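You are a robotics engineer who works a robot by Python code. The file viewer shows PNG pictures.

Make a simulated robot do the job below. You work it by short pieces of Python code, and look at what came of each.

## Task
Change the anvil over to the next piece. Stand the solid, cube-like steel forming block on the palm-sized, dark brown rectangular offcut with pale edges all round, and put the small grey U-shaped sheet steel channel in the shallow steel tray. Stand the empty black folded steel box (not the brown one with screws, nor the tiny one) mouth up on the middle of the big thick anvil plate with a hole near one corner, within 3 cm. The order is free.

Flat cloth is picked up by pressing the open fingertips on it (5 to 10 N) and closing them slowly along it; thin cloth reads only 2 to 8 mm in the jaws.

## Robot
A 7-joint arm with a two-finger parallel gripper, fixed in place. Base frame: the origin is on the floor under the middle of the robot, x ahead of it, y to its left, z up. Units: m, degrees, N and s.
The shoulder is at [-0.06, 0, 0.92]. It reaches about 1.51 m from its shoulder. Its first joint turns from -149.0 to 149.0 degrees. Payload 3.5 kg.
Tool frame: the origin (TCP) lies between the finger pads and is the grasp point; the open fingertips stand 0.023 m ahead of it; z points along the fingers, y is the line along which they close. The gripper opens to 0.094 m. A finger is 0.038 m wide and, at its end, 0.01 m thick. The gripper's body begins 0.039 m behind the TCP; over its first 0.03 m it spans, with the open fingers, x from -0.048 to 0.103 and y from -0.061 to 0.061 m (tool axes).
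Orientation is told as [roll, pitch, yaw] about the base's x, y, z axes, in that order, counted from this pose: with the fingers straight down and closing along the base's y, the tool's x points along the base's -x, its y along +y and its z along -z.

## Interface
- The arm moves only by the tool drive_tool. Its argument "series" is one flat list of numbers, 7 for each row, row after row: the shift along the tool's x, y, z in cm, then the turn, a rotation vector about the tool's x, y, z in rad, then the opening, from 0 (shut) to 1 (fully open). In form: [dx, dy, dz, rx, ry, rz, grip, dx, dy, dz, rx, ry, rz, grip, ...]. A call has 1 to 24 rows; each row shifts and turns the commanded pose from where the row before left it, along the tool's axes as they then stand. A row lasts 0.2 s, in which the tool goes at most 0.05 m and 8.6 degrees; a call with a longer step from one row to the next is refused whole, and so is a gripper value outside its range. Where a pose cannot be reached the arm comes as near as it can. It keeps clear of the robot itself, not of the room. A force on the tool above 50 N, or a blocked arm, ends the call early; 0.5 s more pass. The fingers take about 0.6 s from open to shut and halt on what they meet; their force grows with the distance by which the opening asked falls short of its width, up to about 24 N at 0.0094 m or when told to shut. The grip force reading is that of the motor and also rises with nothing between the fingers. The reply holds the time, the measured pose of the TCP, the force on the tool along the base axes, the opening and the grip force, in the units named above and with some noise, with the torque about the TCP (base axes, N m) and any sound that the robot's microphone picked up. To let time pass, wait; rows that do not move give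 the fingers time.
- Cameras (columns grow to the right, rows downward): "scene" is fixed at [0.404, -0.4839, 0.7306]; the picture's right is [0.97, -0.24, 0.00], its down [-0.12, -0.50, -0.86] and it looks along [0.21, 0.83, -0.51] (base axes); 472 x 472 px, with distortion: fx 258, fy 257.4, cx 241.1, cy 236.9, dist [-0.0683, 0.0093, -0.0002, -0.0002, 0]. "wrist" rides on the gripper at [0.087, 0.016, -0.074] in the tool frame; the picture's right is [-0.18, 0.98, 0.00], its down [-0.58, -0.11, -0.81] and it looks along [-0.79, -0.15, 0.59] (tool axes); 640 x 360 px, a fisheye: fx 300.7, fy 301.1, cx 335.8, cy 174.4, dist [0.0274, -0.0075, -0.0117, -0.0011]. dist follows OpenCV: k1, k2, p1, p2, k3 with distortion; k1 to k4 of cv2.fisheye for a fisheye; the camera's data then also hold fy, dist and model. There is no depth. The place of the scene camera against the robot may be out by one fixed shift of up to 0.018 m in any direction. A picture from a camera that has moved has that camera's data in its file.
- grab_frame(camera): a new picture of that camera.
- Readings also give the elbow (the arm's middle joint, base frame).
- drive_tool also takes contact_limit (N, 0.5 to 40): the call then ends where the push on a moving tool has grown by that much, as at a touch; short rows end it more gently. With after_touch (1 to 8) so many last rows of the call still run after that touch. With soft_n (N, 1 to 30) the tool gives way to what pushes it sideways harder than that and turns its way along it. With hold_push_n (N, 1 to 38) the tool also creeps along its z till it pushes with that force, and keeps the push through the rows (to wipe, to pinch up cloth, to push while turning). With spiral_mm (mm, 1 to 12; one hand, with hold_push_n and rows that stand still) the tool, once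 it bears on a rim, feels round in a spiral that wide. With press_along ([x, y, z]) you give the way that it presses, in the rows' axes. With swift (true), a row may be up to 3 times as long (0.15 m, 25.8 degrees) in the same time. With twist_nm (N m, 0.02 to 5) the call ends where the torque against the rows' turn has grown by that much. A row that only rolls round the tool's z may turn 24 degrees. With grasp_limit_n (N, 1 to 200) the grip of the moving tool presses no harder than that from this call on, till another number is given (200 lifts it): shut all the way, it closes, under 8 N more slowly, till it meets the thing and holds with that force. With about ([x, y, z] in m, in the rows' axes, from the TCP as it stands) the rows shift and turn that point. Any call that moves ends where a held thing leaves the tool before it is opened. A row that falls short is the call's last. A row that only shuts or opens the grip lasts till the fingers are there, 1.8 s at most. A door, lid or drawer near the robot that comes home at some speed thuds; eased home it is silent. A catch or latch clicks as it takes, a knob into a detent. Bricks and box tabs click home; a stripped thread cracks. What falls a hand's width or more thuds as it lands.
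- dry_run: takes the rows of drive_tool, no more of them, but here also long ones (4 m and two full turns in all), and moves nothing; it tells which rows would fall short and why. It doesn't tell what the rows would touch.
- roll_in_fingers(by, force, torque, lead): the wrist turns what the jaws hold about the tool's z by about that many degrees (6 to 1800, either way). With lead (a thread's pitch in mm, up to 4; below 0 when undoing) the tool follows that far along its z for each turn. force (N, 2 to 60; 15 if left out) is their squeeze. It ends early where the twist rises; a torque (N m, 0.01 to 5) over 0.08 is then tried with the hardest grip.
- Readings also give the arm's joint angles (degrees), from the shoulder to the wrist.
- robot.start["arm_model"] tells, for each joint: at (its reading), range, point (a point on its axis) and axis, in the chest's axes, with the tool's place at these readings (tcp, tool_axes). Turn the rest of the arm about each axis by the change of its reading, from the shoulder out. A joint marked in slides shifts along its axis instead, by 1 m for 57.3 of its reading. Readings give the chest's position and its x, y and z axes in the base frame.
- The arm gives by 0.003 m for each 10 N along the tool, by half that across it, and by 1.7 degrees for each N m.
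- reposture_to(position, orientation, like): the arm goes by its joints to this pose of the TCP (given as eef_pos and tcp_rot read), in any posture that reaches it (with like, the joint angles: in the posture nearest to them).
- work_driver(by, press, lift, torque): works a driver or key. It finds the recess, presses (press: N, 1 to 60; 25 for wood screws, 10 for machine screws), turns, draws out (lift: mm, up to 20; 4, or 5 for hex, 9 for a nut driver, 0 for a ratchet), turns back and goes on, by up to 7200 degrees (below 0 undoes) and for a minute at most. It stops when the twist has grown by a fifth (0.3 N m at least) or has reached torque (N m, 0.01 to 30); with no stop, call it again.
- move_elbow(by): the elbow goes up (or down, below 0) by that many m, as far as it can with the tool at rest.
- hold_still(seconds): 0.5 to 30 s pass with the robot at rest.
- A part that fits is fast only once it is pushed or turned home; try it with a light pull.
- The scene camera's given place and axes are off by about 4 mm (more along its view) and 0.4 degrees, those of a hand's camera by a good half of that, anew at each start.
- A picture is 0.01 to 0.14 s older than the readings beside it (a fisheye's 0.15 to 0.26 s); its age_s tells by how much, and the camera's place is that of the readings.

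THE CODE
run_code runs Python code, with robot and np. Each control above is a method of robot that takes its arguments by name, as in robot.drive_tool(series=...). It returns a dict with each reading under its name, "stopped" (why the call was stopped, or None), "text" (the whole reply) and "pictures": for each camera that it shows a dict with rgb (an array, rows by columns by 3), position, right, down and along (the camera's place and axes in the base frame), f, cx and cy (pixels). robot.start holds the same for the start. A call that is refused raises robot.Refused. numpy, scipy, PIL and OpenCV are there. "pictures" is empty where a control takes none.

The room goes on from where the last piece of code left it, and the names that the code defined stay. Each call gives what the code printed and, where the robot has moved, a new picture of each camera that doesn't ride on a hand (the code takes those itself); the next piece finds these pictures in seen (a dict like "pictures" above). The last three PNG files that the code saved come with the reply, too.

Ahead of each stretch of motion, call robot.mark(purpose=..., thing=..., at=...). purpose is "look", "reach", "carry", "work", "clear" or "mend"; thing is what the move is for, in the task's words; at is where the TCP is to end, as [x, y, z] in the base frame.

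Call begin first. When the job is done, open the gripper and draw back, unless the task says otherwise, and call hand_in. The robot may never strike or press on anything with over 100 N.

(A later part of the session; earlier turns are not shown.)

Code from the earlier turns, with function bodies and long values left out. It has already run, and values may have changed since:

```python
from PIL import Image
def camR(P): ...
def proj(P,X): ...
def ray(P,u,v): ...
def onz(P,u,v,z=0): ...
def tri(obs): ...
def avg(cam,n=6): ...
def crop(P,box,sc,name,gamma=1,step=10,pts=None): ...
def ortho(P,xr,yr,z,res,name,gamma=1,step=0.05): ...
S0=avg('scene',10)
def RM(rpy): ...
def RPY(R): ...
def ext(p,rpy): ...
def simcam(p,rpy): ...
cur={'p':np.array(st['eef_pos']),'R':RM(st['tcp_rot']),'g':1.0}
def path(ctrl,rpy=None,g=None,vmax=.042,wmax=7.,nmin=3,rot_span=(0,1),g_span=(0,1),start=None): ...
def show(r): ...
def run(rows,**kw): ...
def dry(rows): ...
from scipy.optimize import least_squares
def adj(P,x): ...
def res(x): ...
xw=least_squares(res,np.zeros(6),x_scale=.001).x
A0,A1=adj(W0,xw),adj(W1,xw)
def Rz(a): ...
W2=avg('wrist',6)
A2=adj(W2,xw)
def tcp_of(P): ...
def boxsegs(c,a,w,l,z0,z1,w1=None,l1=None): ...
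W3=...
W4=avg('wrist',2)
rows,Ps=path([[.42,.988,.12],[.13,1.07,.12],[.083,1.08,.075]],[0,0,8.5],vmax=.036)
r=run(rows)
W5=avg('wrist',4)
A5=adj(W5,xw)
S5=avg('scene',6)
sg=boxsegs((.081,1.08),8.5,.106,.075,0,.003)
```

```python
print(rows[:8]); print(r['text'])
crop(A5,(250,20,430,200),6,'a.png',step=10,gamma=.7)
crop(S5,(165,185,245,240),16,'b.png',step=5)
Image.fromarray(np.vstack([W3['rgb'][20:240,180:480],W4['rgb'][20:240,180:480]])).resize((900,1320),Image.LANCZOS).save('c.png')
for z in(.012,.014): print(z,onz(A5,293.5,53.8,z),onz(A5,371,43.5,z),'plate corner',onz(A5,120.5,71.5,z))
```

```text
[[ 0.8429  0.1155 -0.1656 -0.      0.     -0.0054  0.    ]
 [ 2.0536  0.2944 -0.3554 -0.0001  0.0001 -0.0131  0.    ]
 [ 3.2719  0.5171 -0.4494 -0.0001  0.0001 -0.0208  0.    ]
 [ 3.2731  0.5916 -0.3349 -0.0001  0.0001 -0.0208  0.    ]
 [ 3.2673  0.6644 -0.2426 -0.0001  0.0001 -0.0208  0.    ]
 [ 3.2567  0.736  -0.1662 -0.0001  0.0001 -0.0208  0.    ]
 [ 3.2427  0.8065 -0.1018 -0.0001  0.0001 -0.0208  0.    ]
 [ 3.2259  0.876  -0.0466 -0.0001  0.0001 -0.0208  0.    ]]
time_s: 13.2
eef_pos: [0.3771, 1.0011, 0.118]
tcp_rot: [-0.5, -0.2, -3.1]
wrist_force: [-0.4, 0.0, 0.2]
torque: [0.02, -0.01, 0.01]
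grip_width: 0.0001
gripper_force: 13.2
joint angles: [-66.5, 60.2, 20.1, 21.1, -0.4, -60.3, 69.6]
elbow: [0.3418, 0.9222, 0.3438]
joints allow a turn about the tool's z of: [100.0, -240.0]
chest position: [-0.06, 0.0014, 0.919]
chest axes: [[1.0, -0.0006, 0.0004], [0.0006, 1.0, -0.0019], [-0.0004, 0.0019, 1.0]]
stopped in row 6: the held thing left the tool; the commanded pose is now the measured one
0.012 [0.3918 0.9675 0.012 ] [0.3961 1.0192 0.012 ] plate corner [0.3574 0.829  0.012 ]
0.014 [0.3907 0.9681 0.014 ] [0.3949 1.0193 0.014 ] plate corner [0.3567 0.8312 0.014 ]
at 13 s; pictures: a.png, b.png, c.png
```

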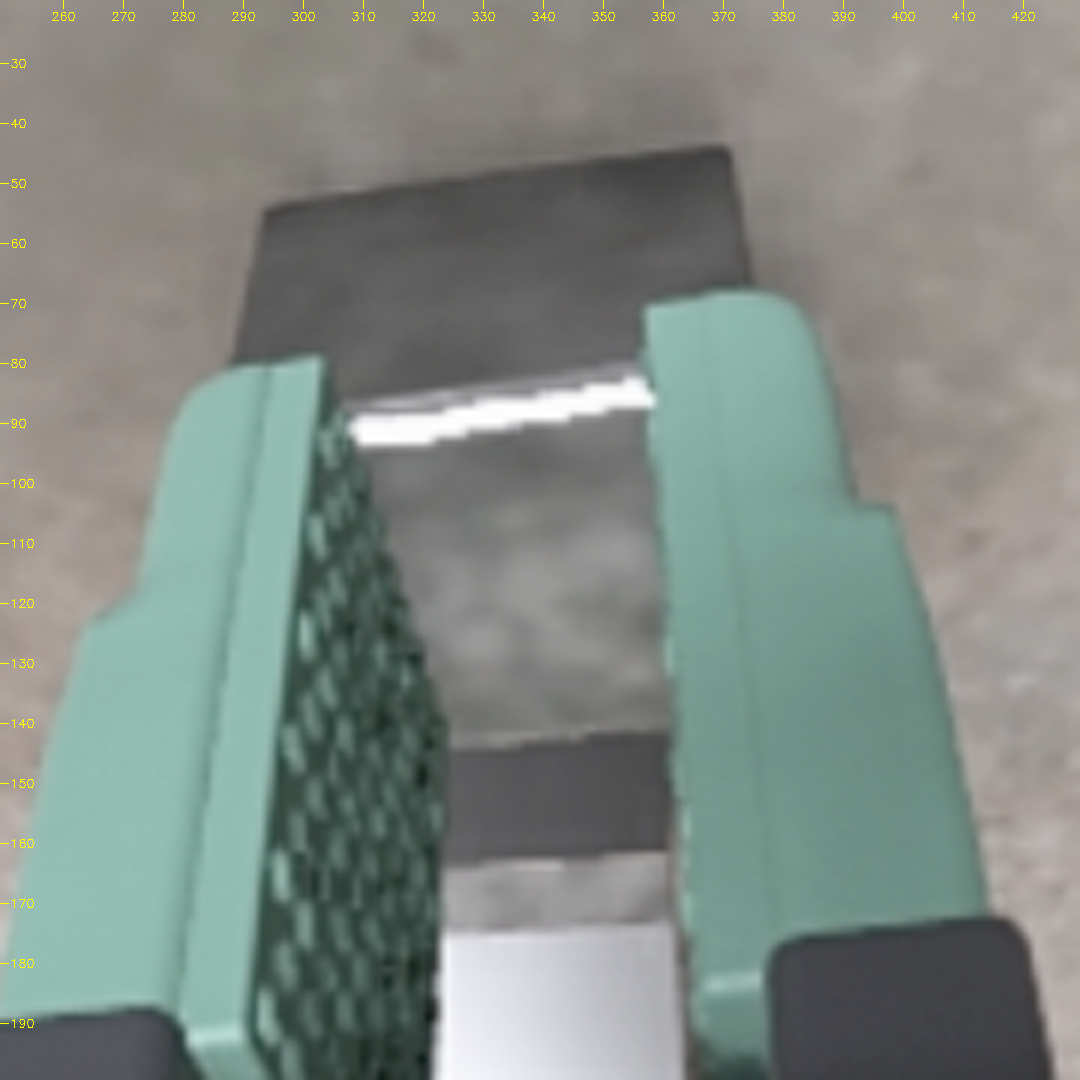

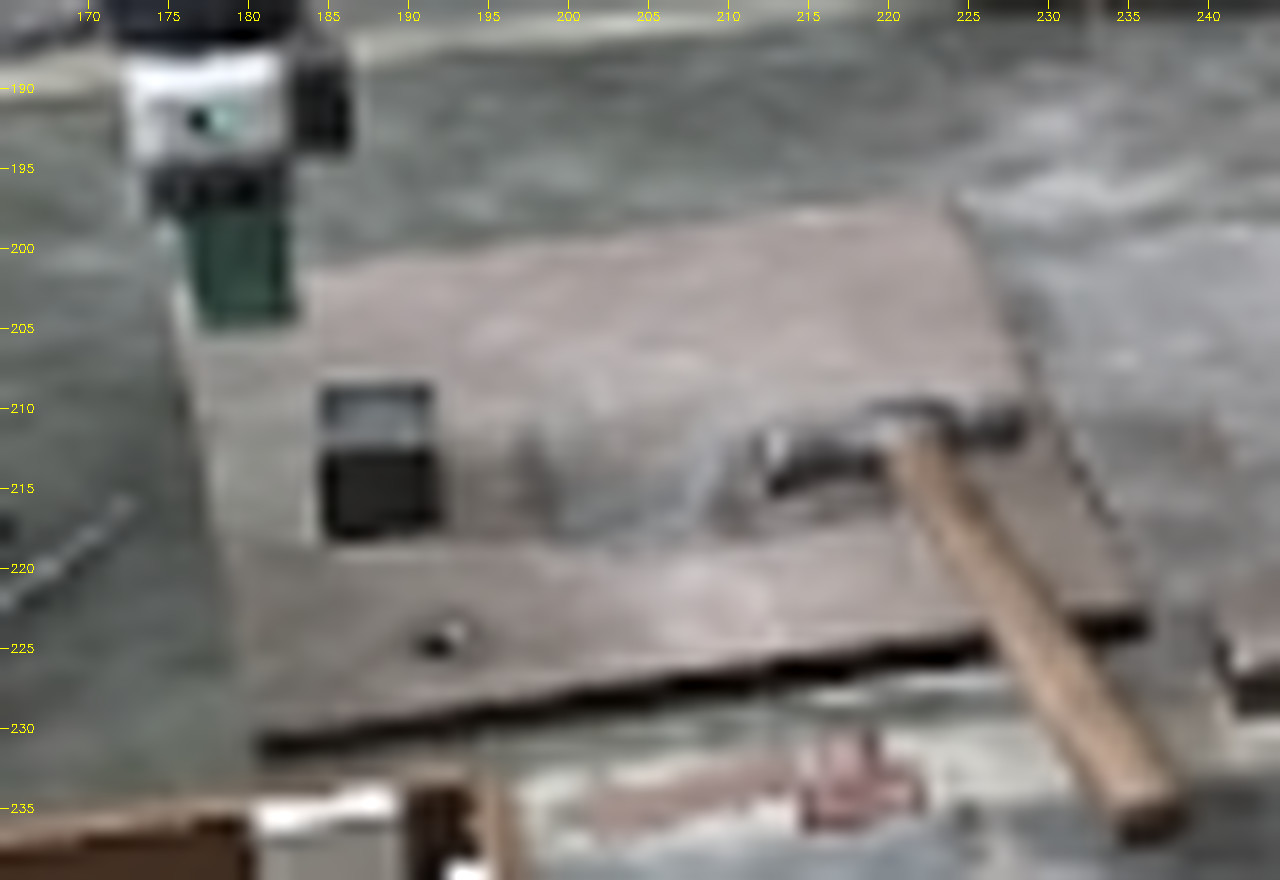

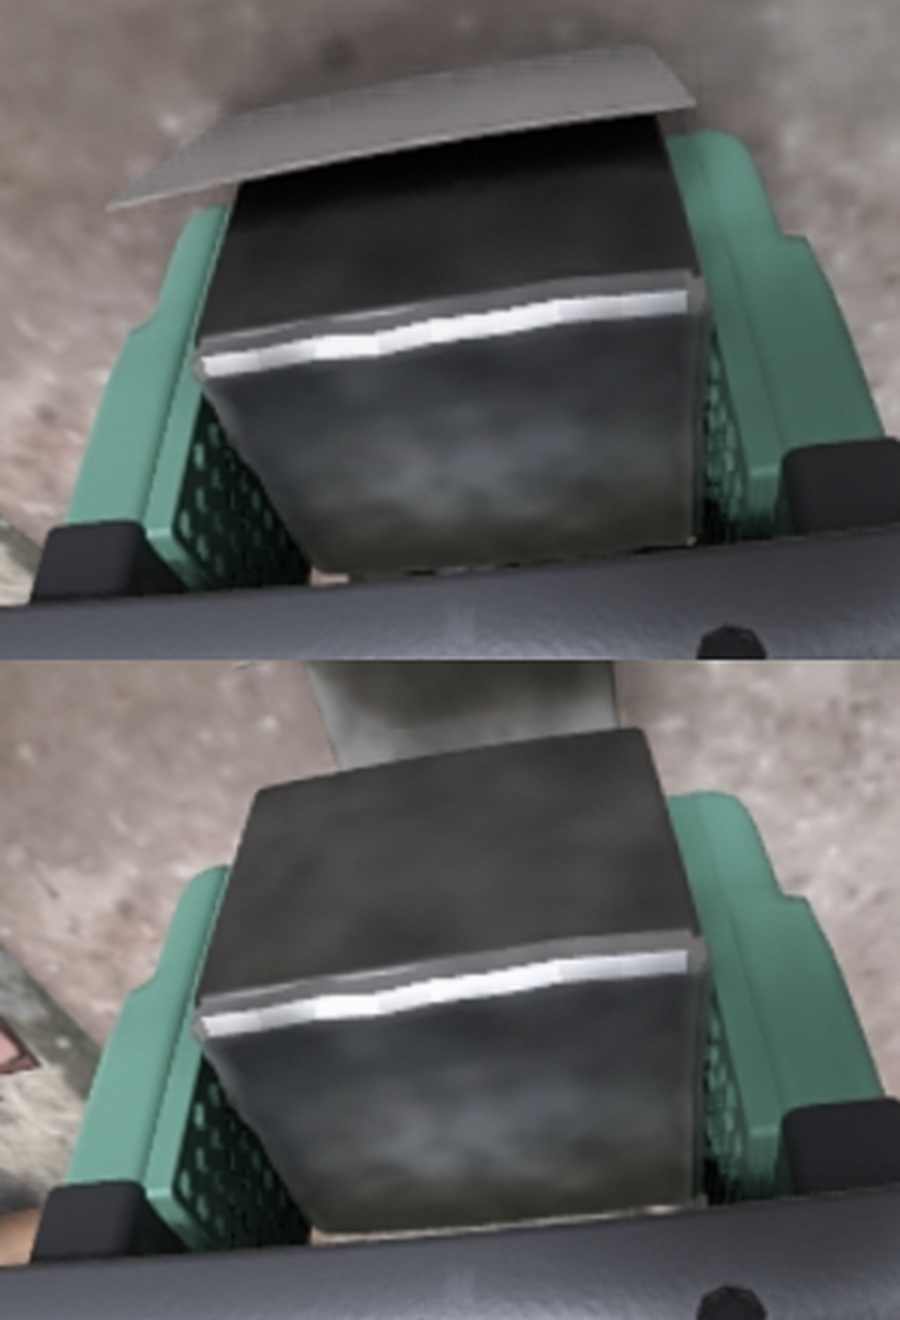

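```python
robot.mark(purpose='mend',thing='steel forming block',at=[.4168,.9915,.040])
cur['p']=tcp_of(W5); cur['g']=.86
rows,Ps=path([[.41,.993,.118],[.4165,.9912,.095]],[0,0,-4.8],vmax=.018); r=run(rows)
W6=avg('wrist',3); A6=adj(W6,xw); print(tcp_of(W6))
crop(A6,(140,0,560,240),3,'a.png',step=20,pts=boxsegs((.4168,.9915),-4.8,.0465,.052,.012,.055))
```

```text
{'time_s': 14.6, 'eef_pos': [0.4172, 0.9906, 0.0956], 'tcp_rot': [0.0, -0.1, -4.5], 'wrist_force': [-1.1, 0.8, 0.4], 'torque': [-0.01, 0.01, -0.01], 'grip_width': 0.0803, 'gripper_force': 0.0, 'joint angles': [-64.3, 59.4, 20.6, 21.6, 0.0, -59.3, 68.9], 'stopped': None}
   joints allow a turn about the tool's z of: [100.0, -240.0]
[0.4158 0.9922 0.0952]
at 15 s; pictures: scene, a.png
```

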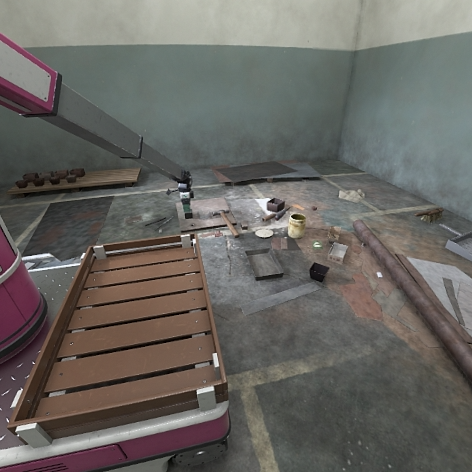

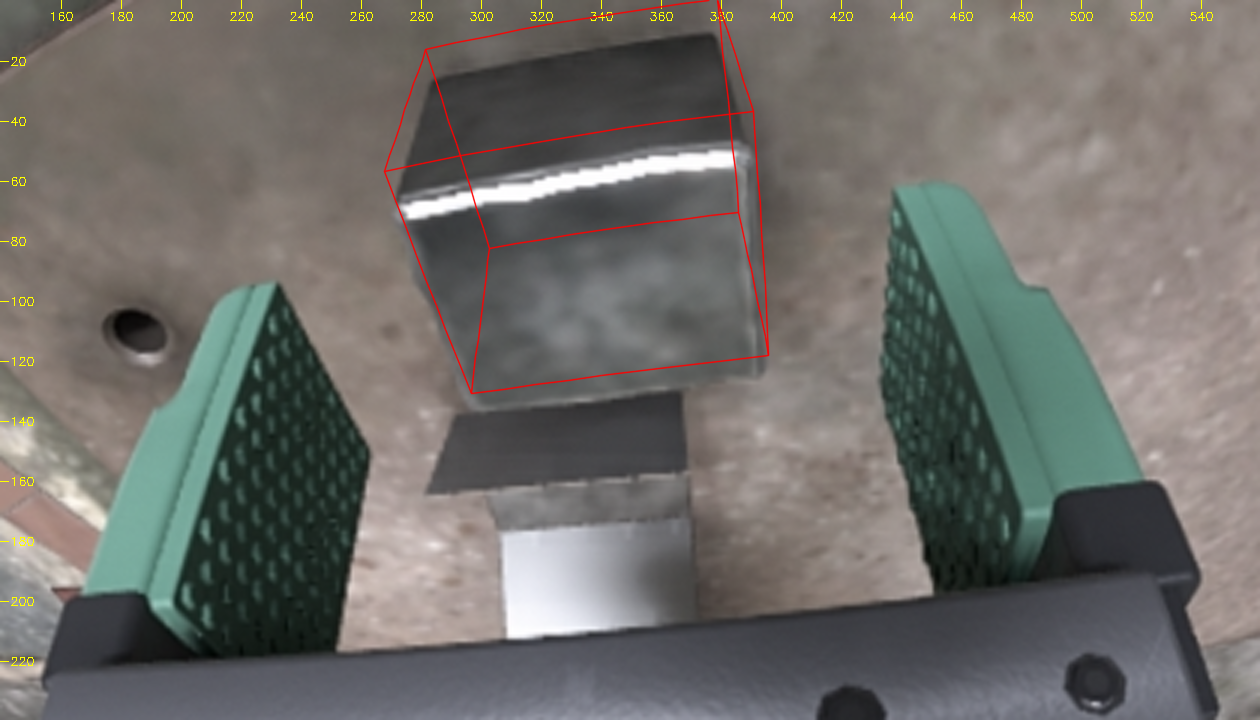

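```python
a,b=onz(A6,283.5,26,.0125),onz(A6,378,10.3,.0125); d=b-a; yaw=-np.degrees(np.arctan2(d[0],d[1])); c=(a+b)/2+Rz(yaw)@[.0232,0,0]; print(a,b,yaw,c)
T=[onz(A6,*q,.055) for q in((271,68),(389,49),(394.5,124),(296,136.5))]; print(T,np.mean(T,0))
c=(c+np.mean(T,0))/2
cur['p']=(tcp_of(W6)+np.array(r['eef_pos']))/2
rows,Ps=path([[c[0],c[1],.075],[c[0],c[1],.0405]],[0,0,-4.8],vmax=.016); r=run(rows)
if not r['stopped'] and abs(r['wrist_force'][2])<4:
    r=run([[0,0,0,0,0,0,0]],grasp_limit_n=200)
    W7=avg('wrist',2); crop(W7,(100,0,600,260),2,'a.png',step=20); print(tcp_of(W7))
```

```text
[0.3975 0.9666 0.0125] [0.4019 1.018  0.0125] -4.9035281428980335 [0.4229 0.9903 0.0125]
[array([0.3974, 0.9667, 0.055 ]), array([0.4016, 1.0179, 0.055 ]), array([0.4464, 1.0144, 0.055 ]), array([0.442 , 0.9618, 0.055 ])] [0.4219 0.9902 0.055 ]
{'time_s': 16.3, 'eef_pos': [0.4216, 0.9902, 0.0402], 'tcp_rot': [0.3, -0.2, -5.0], 'wrist_force': [-0.8, 0.4, -0.1], 'torque': [-0.01, 0.02, 0.02], 'grip_width': 0.0803, 'gripper_force': 0.0, 'joint angles': [-64.0, 57.4, 21.5, 22.4, 0.1, -56.9, 69.0], 'stopped': None}
   joints allow a turn about the tool's z of: [100.0, -240.0]
{'time_s': 17.3, 'eef_pos': [0.4215, 0.9901, 0.0404], 'tcp_rot': [0.1, -0.1, -5.0], 'wrist_force': [-1.1, -0.2, 1.4], 'torque': [-0.07, -0.22, -0.03], 'grip_width': 0.052, 'gripper_force': 24.2, 'joint angles': [-64.0, 57.4, 21.5, 22.5, 0.0, -57.2, 69.1], 'stopped': None}
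   mean force: [-0.36, -0.36, 0.93]
   joints allow a turn about the tool's z of: [100.0, -240.0]
[0.4208 0.9905 0.0402]
at 17 s; pictures: scene, a.png
```

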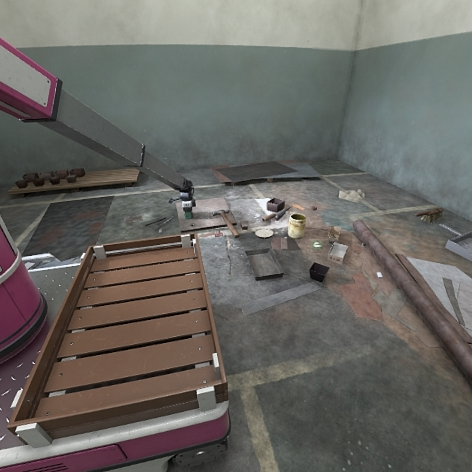

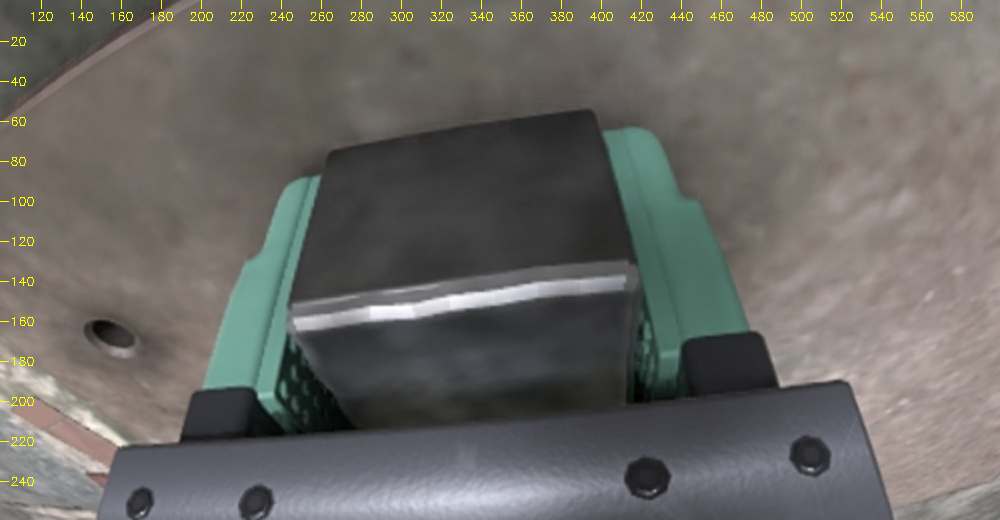

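```python
print(onz(S0,145,225),onz(A1,613,53),onz(S0,165,217.3),onz(A1,523,92.5))
robot.mark(purpose='carry',thing='steel forming block',at=[.081,1.08,.031])
p=cur['p']
rows,Ps=path([p+[0,0,.028],[.37,1.004,.069],[.13,1.067,.067],[.081,1.08,.066],[.081,1.08,.055]],[0,0,8.5],vmax=.0185,rot_span=(.08,.95)); print(len(rows)); r=run(rows)
W8=avg('wrist',4); A8=adj(W8,xw); S8=avg('scene',6); print(tcp_of(W8))
crop(A8,(100,0,600,260),3,'a.png',step=20,pts=sg)
crop(S8,(105,185,165,235),16,'b.png')
```

```text
[0.1672 0.9826 0.    ] [0.1565 0.9673 0.    ] [0.2855 1.0604 0.    ] [0.2793 1.0477 0.    ]
23
{'time_s': 22.3, 'eef_pos': [0.0827, 1.0799, 0.0558], 'tcp_rot': [0.0, 0.1, 8.4], 'wrist_force': [0.1, -0.6, -8.6], 'torque': [0.01, 0.02, 0.03], 'grip_width': 0.0522, 'gripper_force': 23.9, 'joint angles': [-82.5, 57.7, 21.0, 21.9, 0.2, -57.6, 73.9], 'stopped': None}
   joints allow a turn about the tool's z of: [90.0, -240.0]
[0.081  1.0809 0.0542]
at 22 s; pictures: scene, a.png, b.png
```

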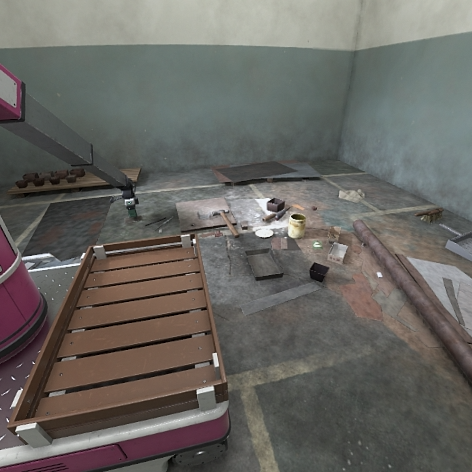

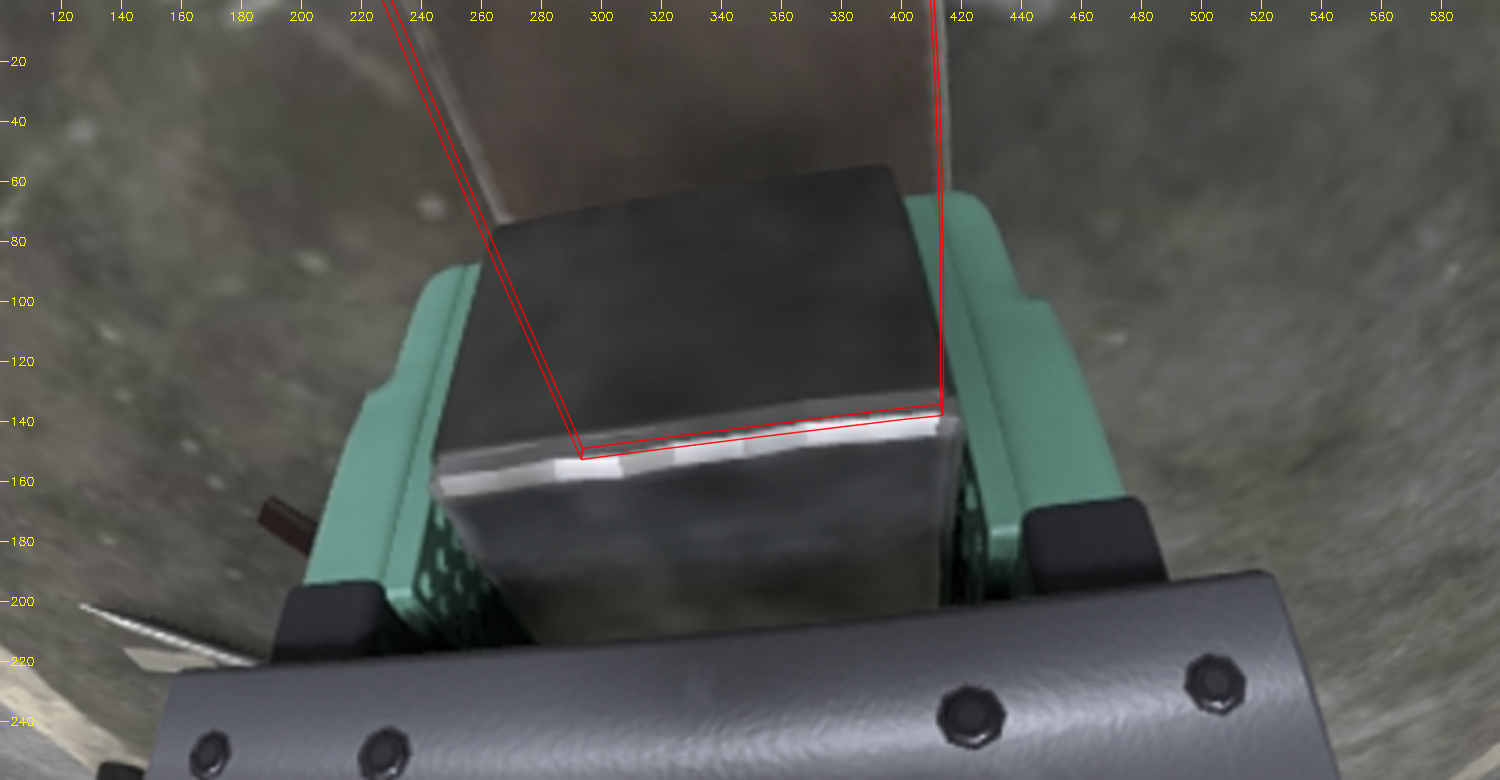

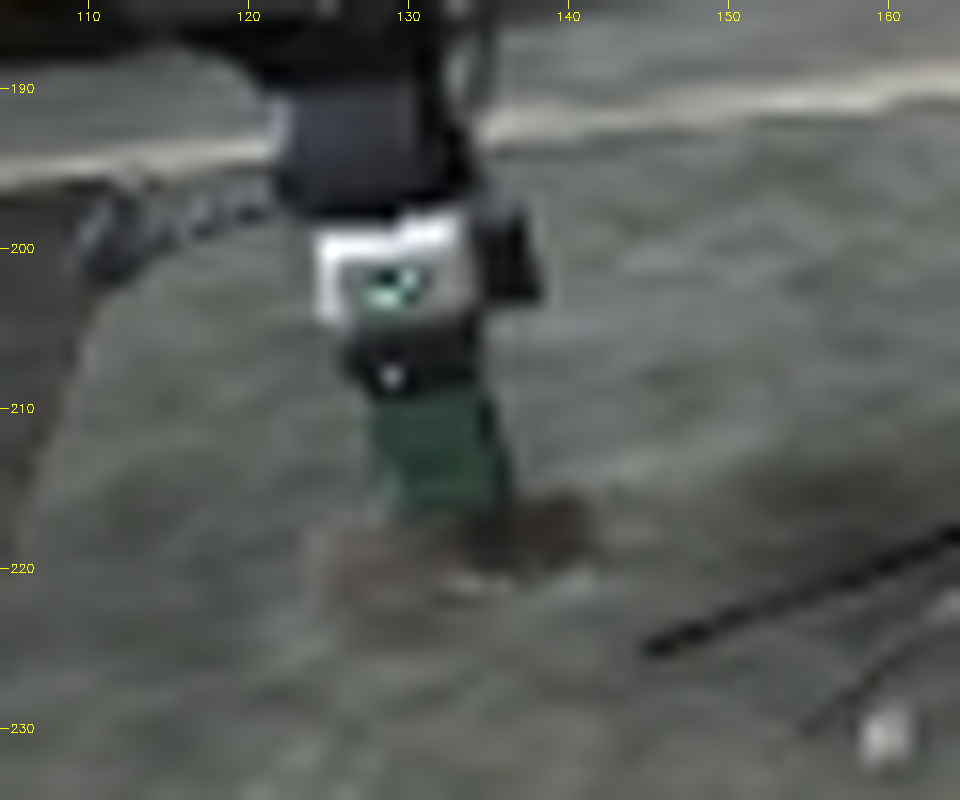

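```python
rows=[[0,.04,.5,0,0,0,0]]*3+[[0,0,.3,0,0,0,0]]*2+[[0,0,.2,0,0,0,0]]*6
r=run(rows,contact_limit=6)
```

```text
{'time_s': 24.9, 'eef_pos': [0.0831, 1.0798, 0.027], 'tcp_rot': [0.1, 0.1, 8.4], 'wrist_force': [-0.5, 0.1, -5.9], 'torque': [0.04, 0.03, 0.01], 'grip_width': 0.0522, 'gripper_force': 23.9, 'joint angles': [-82.5, 56.7, 21.5, 22.3, 0.2, -56.5, 73.9], 'stopped': "stopped in row 11: the force on the tool changed by as much as was asked; the commanded pose now lies on the row's line, as far along as the tool got"}
   joints allow a turn about the tool's z of: [90.0, -240.0]
   stopped in row 11: the force on the tool changed by as much as was asked; the commanded pose now lies on the row's line, as far along as the tool got
at 25 s; pictures: scene
```

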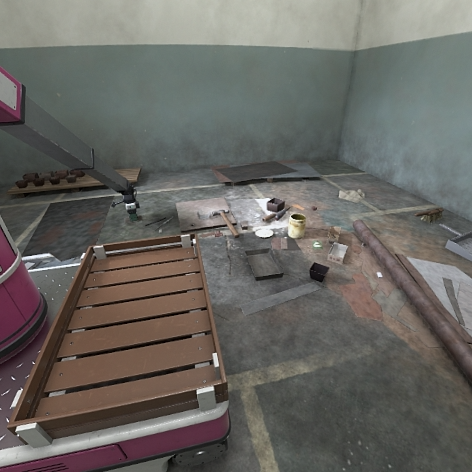

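```python
robot.mark(purpose='clear',thing='steel forming block',at=[.083,1.08,.095])
r=run([[0,0,.1,0,0,0,.4],[0,0,0,0,0,0,.84]])
if r['grip_width']>.07:
    rows,Ps=path([[.083,1.08,.095]],vmax=.025); r=run(rows)
    W9=avg('wrist',4); A9=adj(W9,xw); S9=avg('scene',6); print(tcp_of(W9))
    crop(A9,(100,0,600,260),3,'a.png',step=20)
    crop(S9,(105,185,165,235),16,'b.png')
```

```text
{'time_s': 25.9, 'eef_pos': [0.0832, 1.0802, 0.0266], 'tcp_rot': [0.1, 0.0, 8.4], 'wrist_force': [0.3, -0.7, 0.6], 'torque': [0.0, 0.0, 0.02], 'grip_width': 0.0789, 'gripper_force': 0.2, 'joint angles': [-82.5, 56.6, 21.5, 22.3, 0.1, -56.6, 74.0], 'stopped': None}
   joints allow a turn about the tool's z of: [90.0, -240.0]
{'time_s': 27.3, 'eef_pos': [0.0813, 1.0798, 0.0952], 'tcp_rot': [0.0, 0.1, 8.4], 'wrist_force': [0.2, 0.6, 0.7], 'torque': [0.0, 0.0, 0.01], 'grip_width': 0.0789, 'gripper_force': 0.0, 'joint angles': [-82.5, 59.2, 20.5, 21.3, 0.1, -59.1, 74.0], 'stopped': None}
   joints allow a turn about the tool's z of: [90.0, -240.0]
[0.0811 1.0811 0.0938]
at 27 s; pictures: scene, a.png, b.png
```

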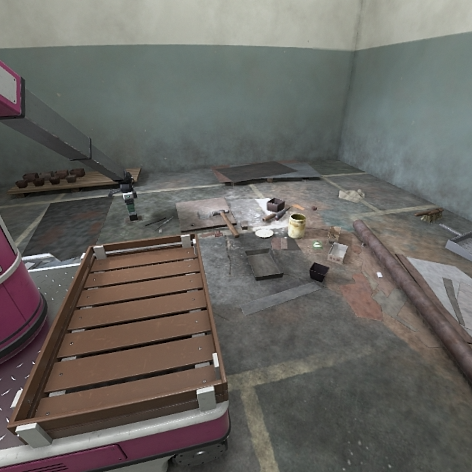

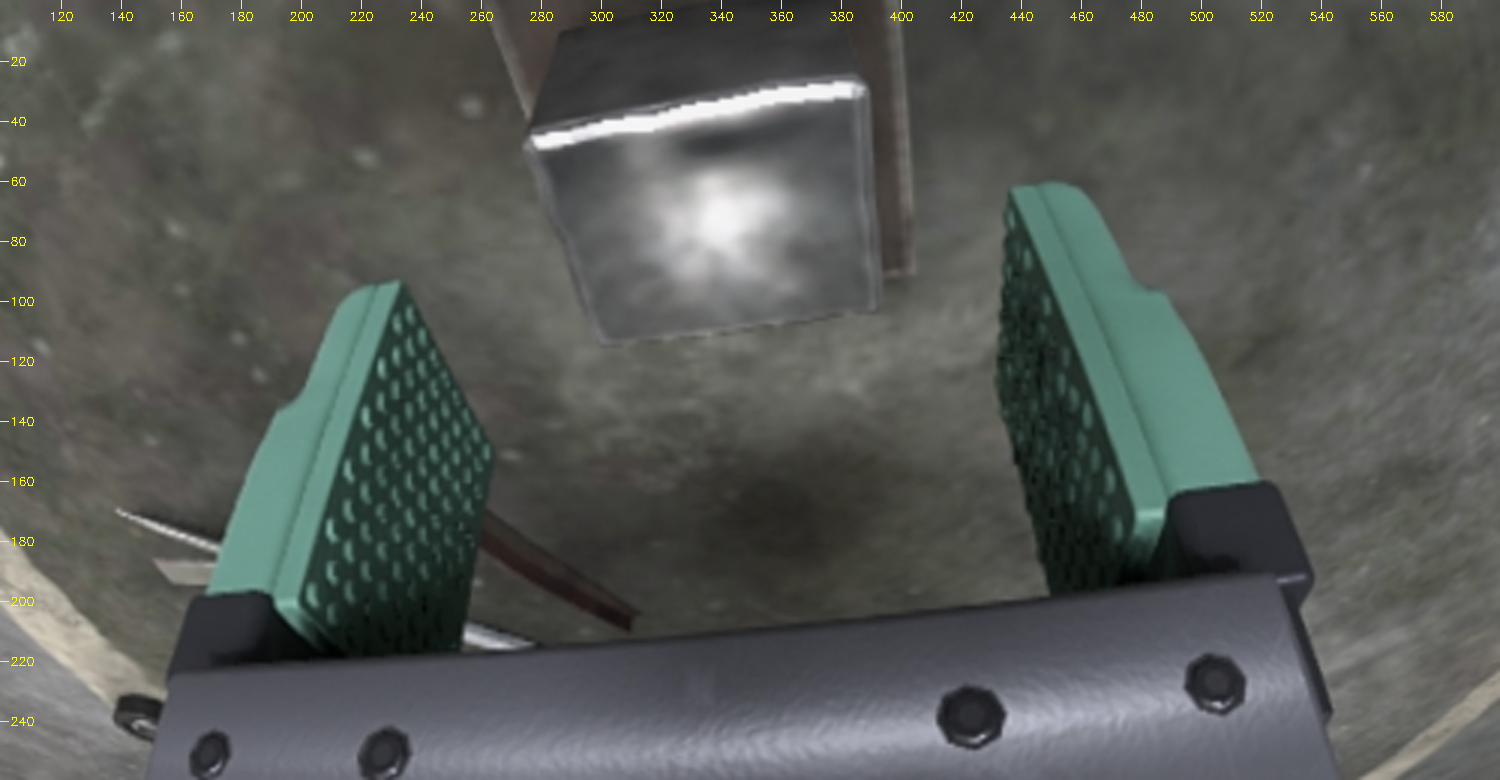

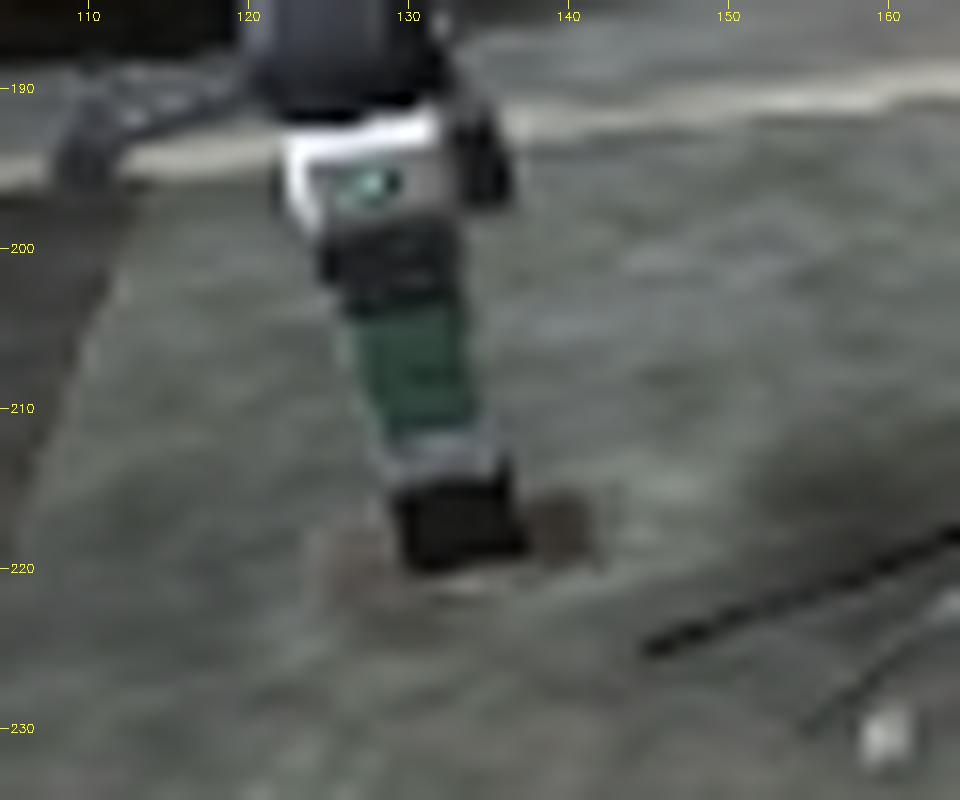

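```python
robot.mark(purpose='reach',thing='U-shaped sheet steel channel',at=[.4847,.9682,.039])
rows,Ps=path([[.16,1.06,.115],[.43,.976,.115],[.4835,.9683,.088]],[0,0,-7.8],g=.88); print(len(rows)); r=run(rows)
W10=avg('wrist',4); A10=adj(W10,xw); print(tcp_of(W10))
def chan(c,a,z):
    pr=[(-.038,.0337),(-.025,0),(.025,0),(.0445,.0337)]
    F=np.array([[x,-.028,h] for x,h in pr])@Rz(a).T+[c[0],c[1],z]; B=np.array([[x,.028,h] for x,h in pr])@Rz(a).T+[c[0],c[1],z]
    return [F,B]+[[F[i],B[i]] for i in range(4)]
crop(A10,(140,0,560,240),3,'a.png',step=20,pts=chan((.5115,.9645),-7.8,.013))
```

```text
13
{'time_s': 30.4, 'eef_pos': [0.4858, 0.9707, 0.0874], 'tcp_rot': [-0.1, 0.0, -7.5], 'wrist_force': [0.2, -0.1, 0.2], 'torque': [-0.04, 0.01, -0.01], 'grip_width': 0.0818, 'gripper_force': 0.1, 'joint angles': [-60.7, 59.4, 21.2, 21.9, 0.1, -59.4, 68.1], 'stopped': None}
   joints allow a turn about the tool's z of: [100.0, -240.0]
[0.4853 0.9713 0.0869]
at 30 s; pictures: scene, a.png
```

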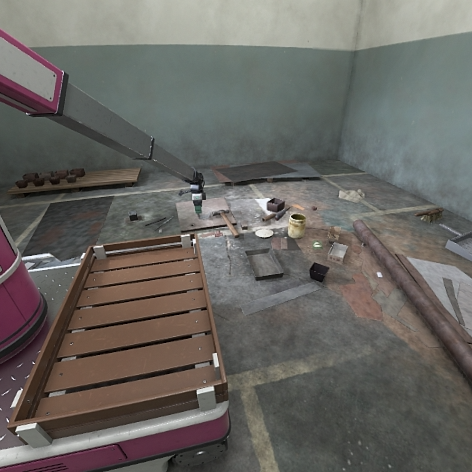

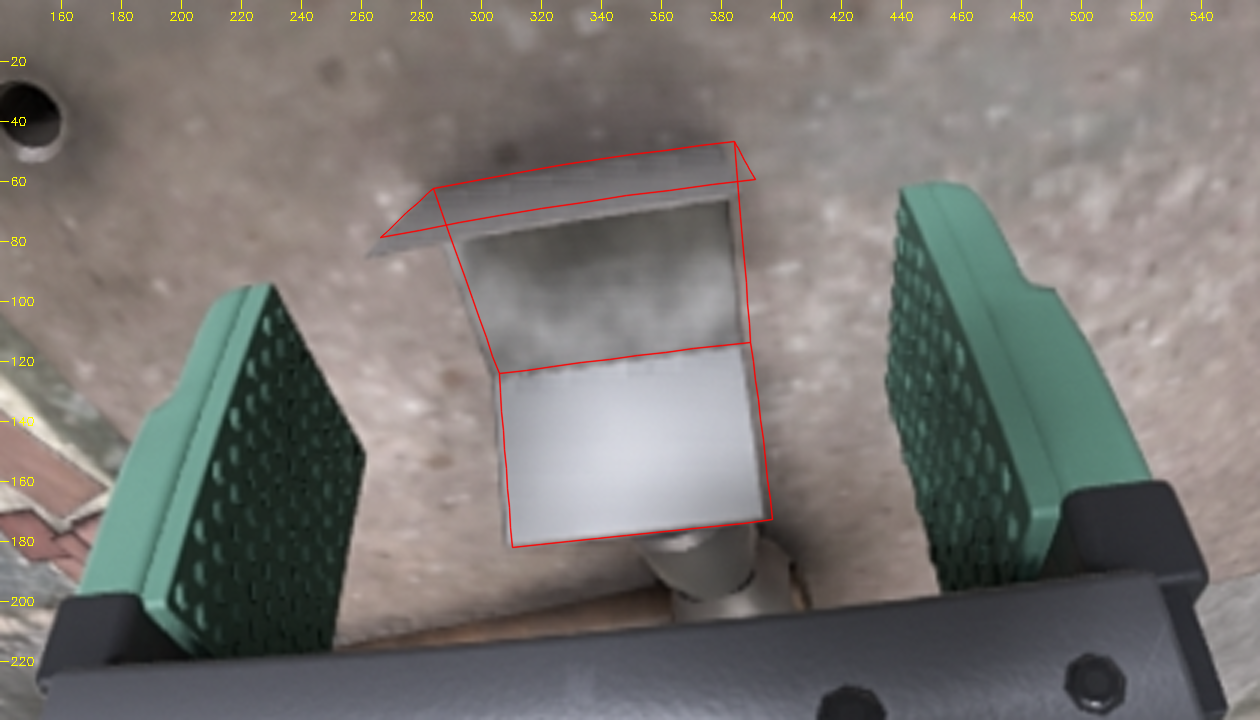

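```python
rows,Ps=path([[.4852,.9675,.07],[.4852,.9675,.040]],[0,0,-7.8],vmax=.016); r=run(rows)
if not r['stopped'] and abs(r['wrist_force'][2])<4:
    r=run([[0,0,0,0,0,0,0]],grasp_limit_n=18)
    W11=avg('wrist',2); crop(W11,(100,0,600,260),2,'a.png',step=20); print(tcp_of(W11))
crop(A0,(180,0,370,130),7,'b.png',gamma=.8)
crop(S0,(238,240,290,285),20,'c.png',step=5,gamma=.8)
```

```text
{'time_s': 31.9, 'eef_pos': [0.4845, 0.968, 0.0405], 'tcp_rot': [0.4, 0.0, -8.0], 'wrist_force': [-0.7, -0.3, 0.2], 'torque': [0.0, -0.02, -0.01], 'grip_width': 0.0818, 'gripper_force': 0.1, 'joint angles': [-60.6, 57.5, 21.8, 22.5, 0.1, -57.1, 68.5], 'stopped': None}
   joints allow a turn about the tool's z of: [100.0, -240.0]
{'time_s': 33.3, 'eef_pos': [0.4846, 0.9682, 0.0407], 'tcp_rot': [0.2, 0.2, -8.0], 'wrist_force': [-0.2, -0.4, 0.7], 'torque': [-0.01, 0.01, 0.02], 'grip_width': 0.0559, 'gripper_force': 16.6, 'joint angles': [-60.6, 57.6, 21.8, 22.6, 0.5, -57.4, 68.2], 'stopped': None}
   mean force: [0.21, -0.09, 0.07]
   joints allow a turn about the tool's z of: [100.0, -240.0]
[0.4844 0.97   0.0394]
at 33 s; pictures: scene, a.png, b.png, c.png
```

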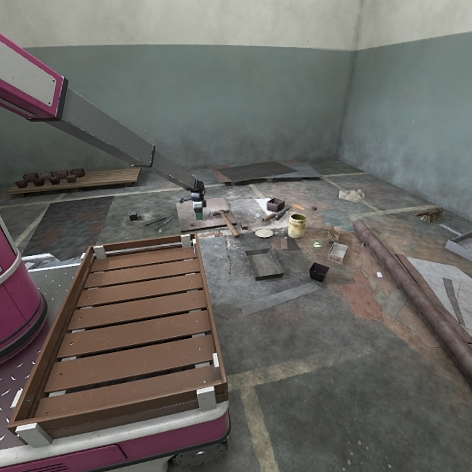

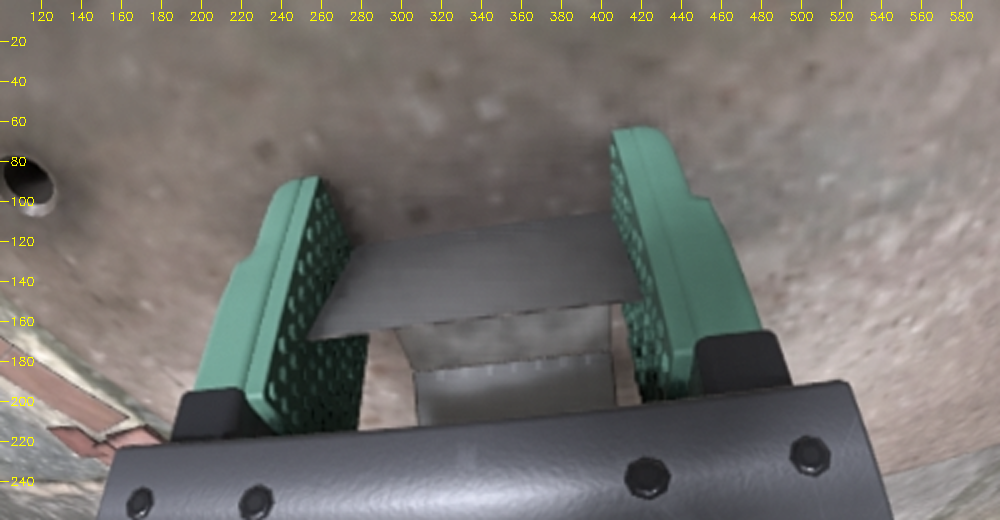

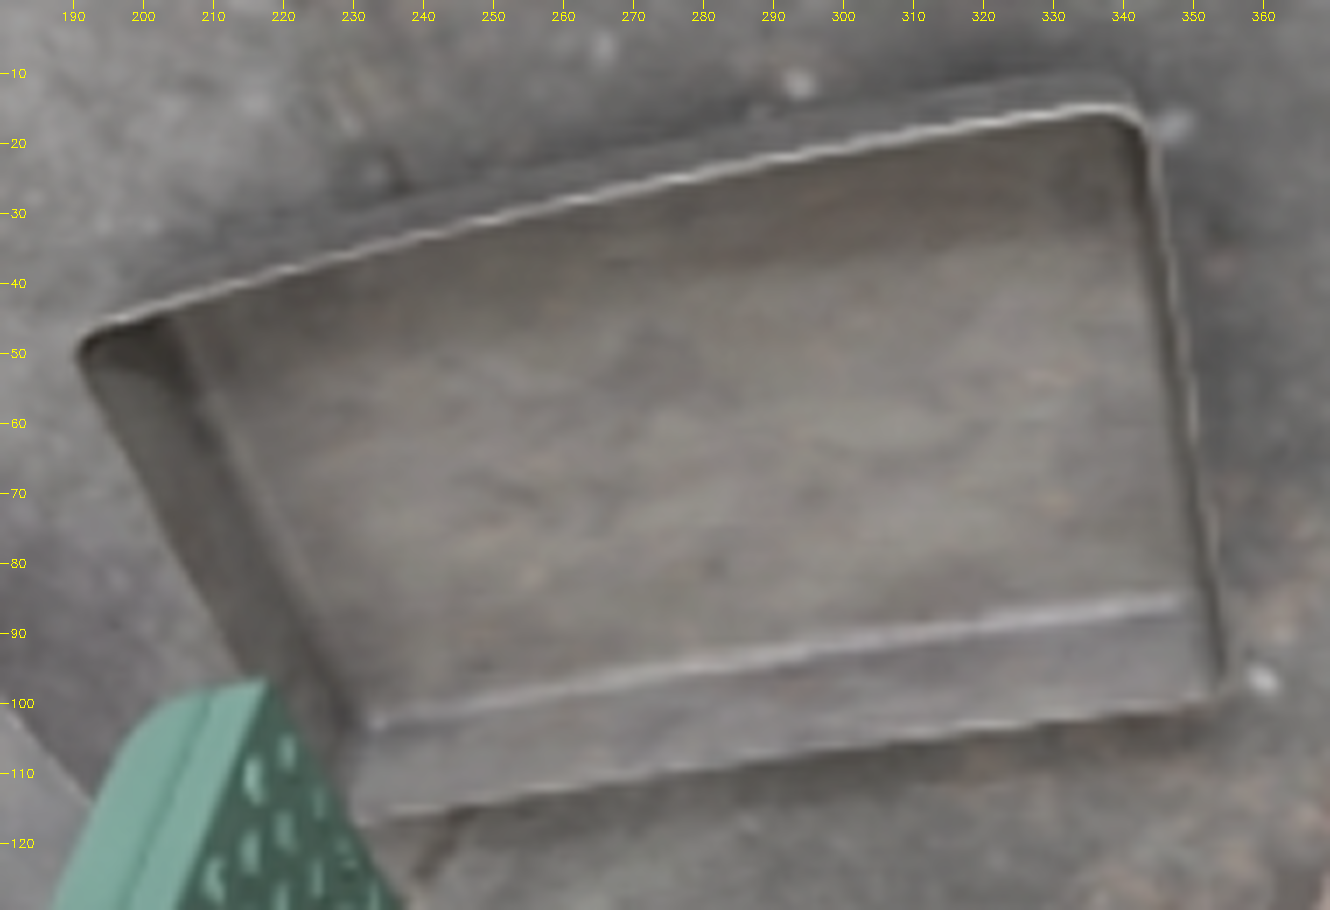

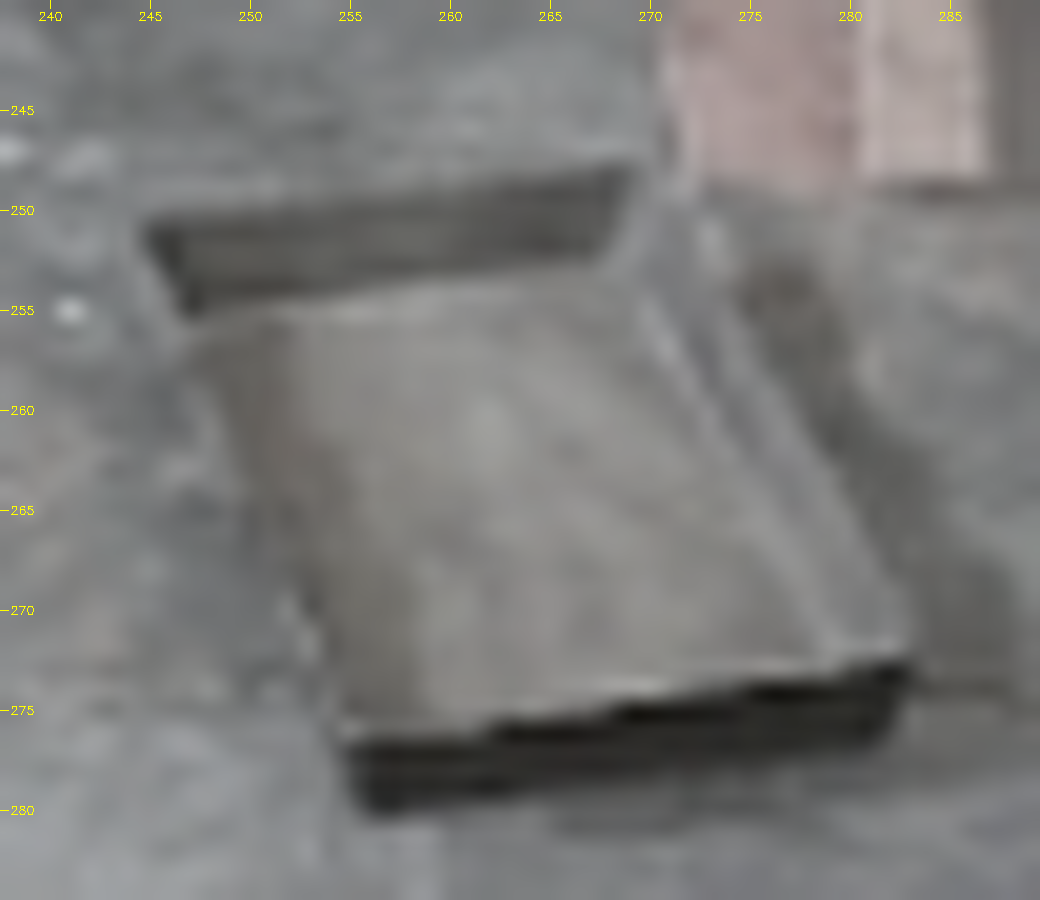

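```python
kn=[(onz(A0,*w_),s_) for s_,w_ in [((285.3,237.0),(430.4,137.4)),((300.8,249.5),(357.5,155.5)),((271.8,248.4),(376,96.6)),((241,255),(293.5,11.5))]]
kn+=[([.6895,.841,.013],(236,222.4)),([.697,1.258,.013],(223.7,197.0)),([.3443,1.25,.013],(175.2,202.6)),([.081,1.08,.001],(133.3,219))]
def res(x): return np.r_[np.concatenate([(proj(adj(S0,x),X)-q)/.5 for X,q in kn]),x[:3]/.01,x[3:]/np.radians(.4)]
xs=least_squares(res,np.zeros(6),x_scale=.001).x; print(xs[:3],np.degrees(xs[3:]),res(xs))
B0=adj(S0,xs)
TR=[tri([(A0,*a),(B0,*b)]) for a,b in[((342.5,14),(244.3,250.4)),((189.5,48),(254,276.3)),((230.5,118),(283.5,272.3)),((355,99),(270,247.3))]]
for t in TR: print(t)
print(np.mean([t[0] for t in TR],0)); print('bottom far',onz(A0,232,102,.001),onz(A0,348,85,.001),'near',onz(A0,338,10,0))
print('box rim',tri([(A0,262.5,180.5),(B0,313.8,261.8)]),tri([(A0,248,196),(B0,329,266.8)]))
for z in(.045,.05,.055): print(z,[onz(B0,*q,z) for q in((313.8,261.8),(329,266.8),(324.5,275.2),(309,269.2))])
print('box bottom',onz(B0,310.2,277.7),onz(B0,321.5,281.9),onz(A0,260,159.7))
```

```text
[0.0107 0.0436 0.0166] [-1.1813  0.7544 -0.0523] [-2.8277 -1.7335 -4.0497 -2.5829 -2.2103 -2.8994  7.7934 11.046  -0.6267
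 -1.3471  1.713   0.1058 -0.1167 -1.0262  0.146  -2.4527  1.0732  4.3572
  1.6577 -2.9532  1.886  -0.1308]
(array([0.6603, 0.5177, 0.0169]), [array([0.3, 1.4]), array([-0.3,  0.2])])
(array([0.6535, 0.3161, 0.017 ]), [array([-0.1, -0.2]), array([ 0.1, -0. ])])
(array([0.7859, 0.3173, 0.0143]), [array([-0.5, -1.6]), array([ 0.5, -0.4])])
(array([0.7896, 0.5133, 0.0183]), [array([0. , 0.3]), array([-0. ,  0.1])])
[0.7223 0.4161 0.0166]
bottom far [0.7689 0.3253 0.001 ] [0.7755 0.5058 0.001 ] near [0.6594 0.5124 0.    ]
box rim (array([0.9247, 0.3228, 0.0402]), [array([-0.2, -0.6]), array([ 0.2, -0.2])]) (array([0.9696, 0.2727, 0.0408]), [array([-0.2, -0.5]), array([ 0.2, -0.2])])
0.045 [array([0.9194, 0.3153, 0.045 ]), array([0.9645, 0.2664, 0.045 ]), array([0.9179, 0.2199, 0.045 ]), array([0.8755, 0.2719, 0.045 ])]
0.05 [array([0.9154, 0.309 , 0.05  ]), array([0.9602, 0.2604, 0.05  ]), array([0.9139, 0.2143, 0.05  ]), array([0.8719, 0.2659, 0.05  ])]
0.055 [array([0.9115, 0.3027, 0.055 ]), array([0.9559, 0.2545, 0.055 ]), array([0.91  , 0.2087, 0.055 ]), array([0.8683, 0.2599, 0.055 ])]
box bottom [0.8863 0.2698 0.    ] [0.9192 0.2329 0.    ] [0.9141 0.316  0.    ]
at 33 s; pictures: none, as the robot has not moved
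```

```python
kn.pop(3)
xs=least_squares(res,np.zeros(6),x_scale=.001).x; print(xs[:3],np.degrees(xs[3:]),res(xs))
B0=adj(S0,xs)
TR=[tri([(A0,*a),(B0,*b)]) for a,b in[((342.5,14),(244.3,250.4)),((189.5,48),(254,276.3)),((230.5,118),(283.5,272.3)),((355,99),(270,247.3))]]
for t in TR: print(t)
print(np.mean([t[0] for t in TR],0))
print('box rim',tri([(A0,262.5,180.5),(B0,313.8,261.8)]),tri([(A0,248,196),(B0,329,266.8)]))
for z in(.045,.05,.055): print(z,[onz(B0,*q,z) for q in((313.8,261.8),(329,266.8),(324.5,275.2),(309,269.2))])
print('box bottom',onz(B0,310.2,277.7),onz(B0,321.5,281.9),onz(A0,260,159.7))
```

```text
[-0.0114  0.0078  0.0128] [-0.0079  0.1078 -0.5304] [-0.8095  0.2333 -1.5014  0.0679  0.681   0.1451  0.849   0.3589  1.2573
 -0.4673 -0.6615 -0.4464  0.1991  0.1311 -1.1385  0.7785  1.2826 -0.0199
  0.2694 -1.326 ]
(array([0.6528, 0.5185, 0.0305]), [array([0. , 0.2]), array([-0.,  0.])])
(array([0.6461, 0.3244, 0.029 ]), [array([-0.6, -1.8]), array([ 0.5, -0.3])])
(array([0.7774, 0.3239, 0.0245]), [array([-0.6, -1.7]), array([ 0.5, -0.4])])
(array([0.7809, 0.514 , 0.0292]), [array([0.1, 0.4]), array([-0.1,  0.1])])
[0.7143 0.4202 0.0283]
box rim (array([0.9164, 0.3278, 0.0483]), [array([0. , 0.1]), array([-0. ,  0.1])]) (array([0.9619, 0.2781, 0.0481]), [array([0.1, 0.3]), array([-0.1,  0.1])])
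0.045 [array([0.9193, 0.332 , 0.045 ]), array([0.9653, 0.2822, 0.045 ]), array([0.9179, 0.2366, 0.045 ]), array([0.8747, 0.2896, 0.045 ])]
0.05 [array([0.9154, 0.326 , 0.05  ]), array([0.961 , 0.2766, 0.05  ]), array([0.914 , 0.2314, 0.05  ]), array([0.8712, 0.2839, 0.05  ])]
0.055 [array([0.9115, 0.32  , 0.055 ]), array([0.9568, 0.2709, 0.055 ]), array([0.9101, 0.2261, 0.055 ]), array([0.8676, 0.2782, 0.055 ])]
box bottom [0.8847 0.2853 0.    ] [0.9181 0.2477 0.    ] [0.9141 0.316  0.    ]
at 33 s; pictures: none, as the robot has not moved
```

```python
robot.mark(purpose='carry',thing='U-shaped sheet steel channel',at=[.688,.42,.028])
p=cur['p']
rows,Ps=path([p+[-.002,0,.06],[.52,.87,.108],[.67,.47,.105],[.688,.42,.10],[.688,.42,.07]],[0,0,-1.5],vmax=.036,rot_span=(.1,.9)); print(len(rows))
t=robot.dry_run(series=[float(x) for x in np.vstack([rows,[0,0,4.4,0,0,0,0]]).ravel()])['text']; print(t)
if t.startswith('every row'):
    r=run(rows)
    W12=avg('wrist',4); A12=adj(W12,xw); S12=avg('scene',6); print(tcp_of(W12))
    crop(A12,(0,0,640,260),2,'a.png',step=20,pts=boxsegs((.714,.419),-1.5,.115,.182,0,.028,.13,.195))
    crop(S12,(220,215,335,300),10,'b.png')
```

```text
21
would fall short: row 14, 15, 16, 17, 18, 19, 20, 21, 22 (row 14: the arm would meet the robot's body; short by 0.013 m and 0.0 degrees; no clear posture reaches the last pose from here)
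at 33 s; pictures: scene
```

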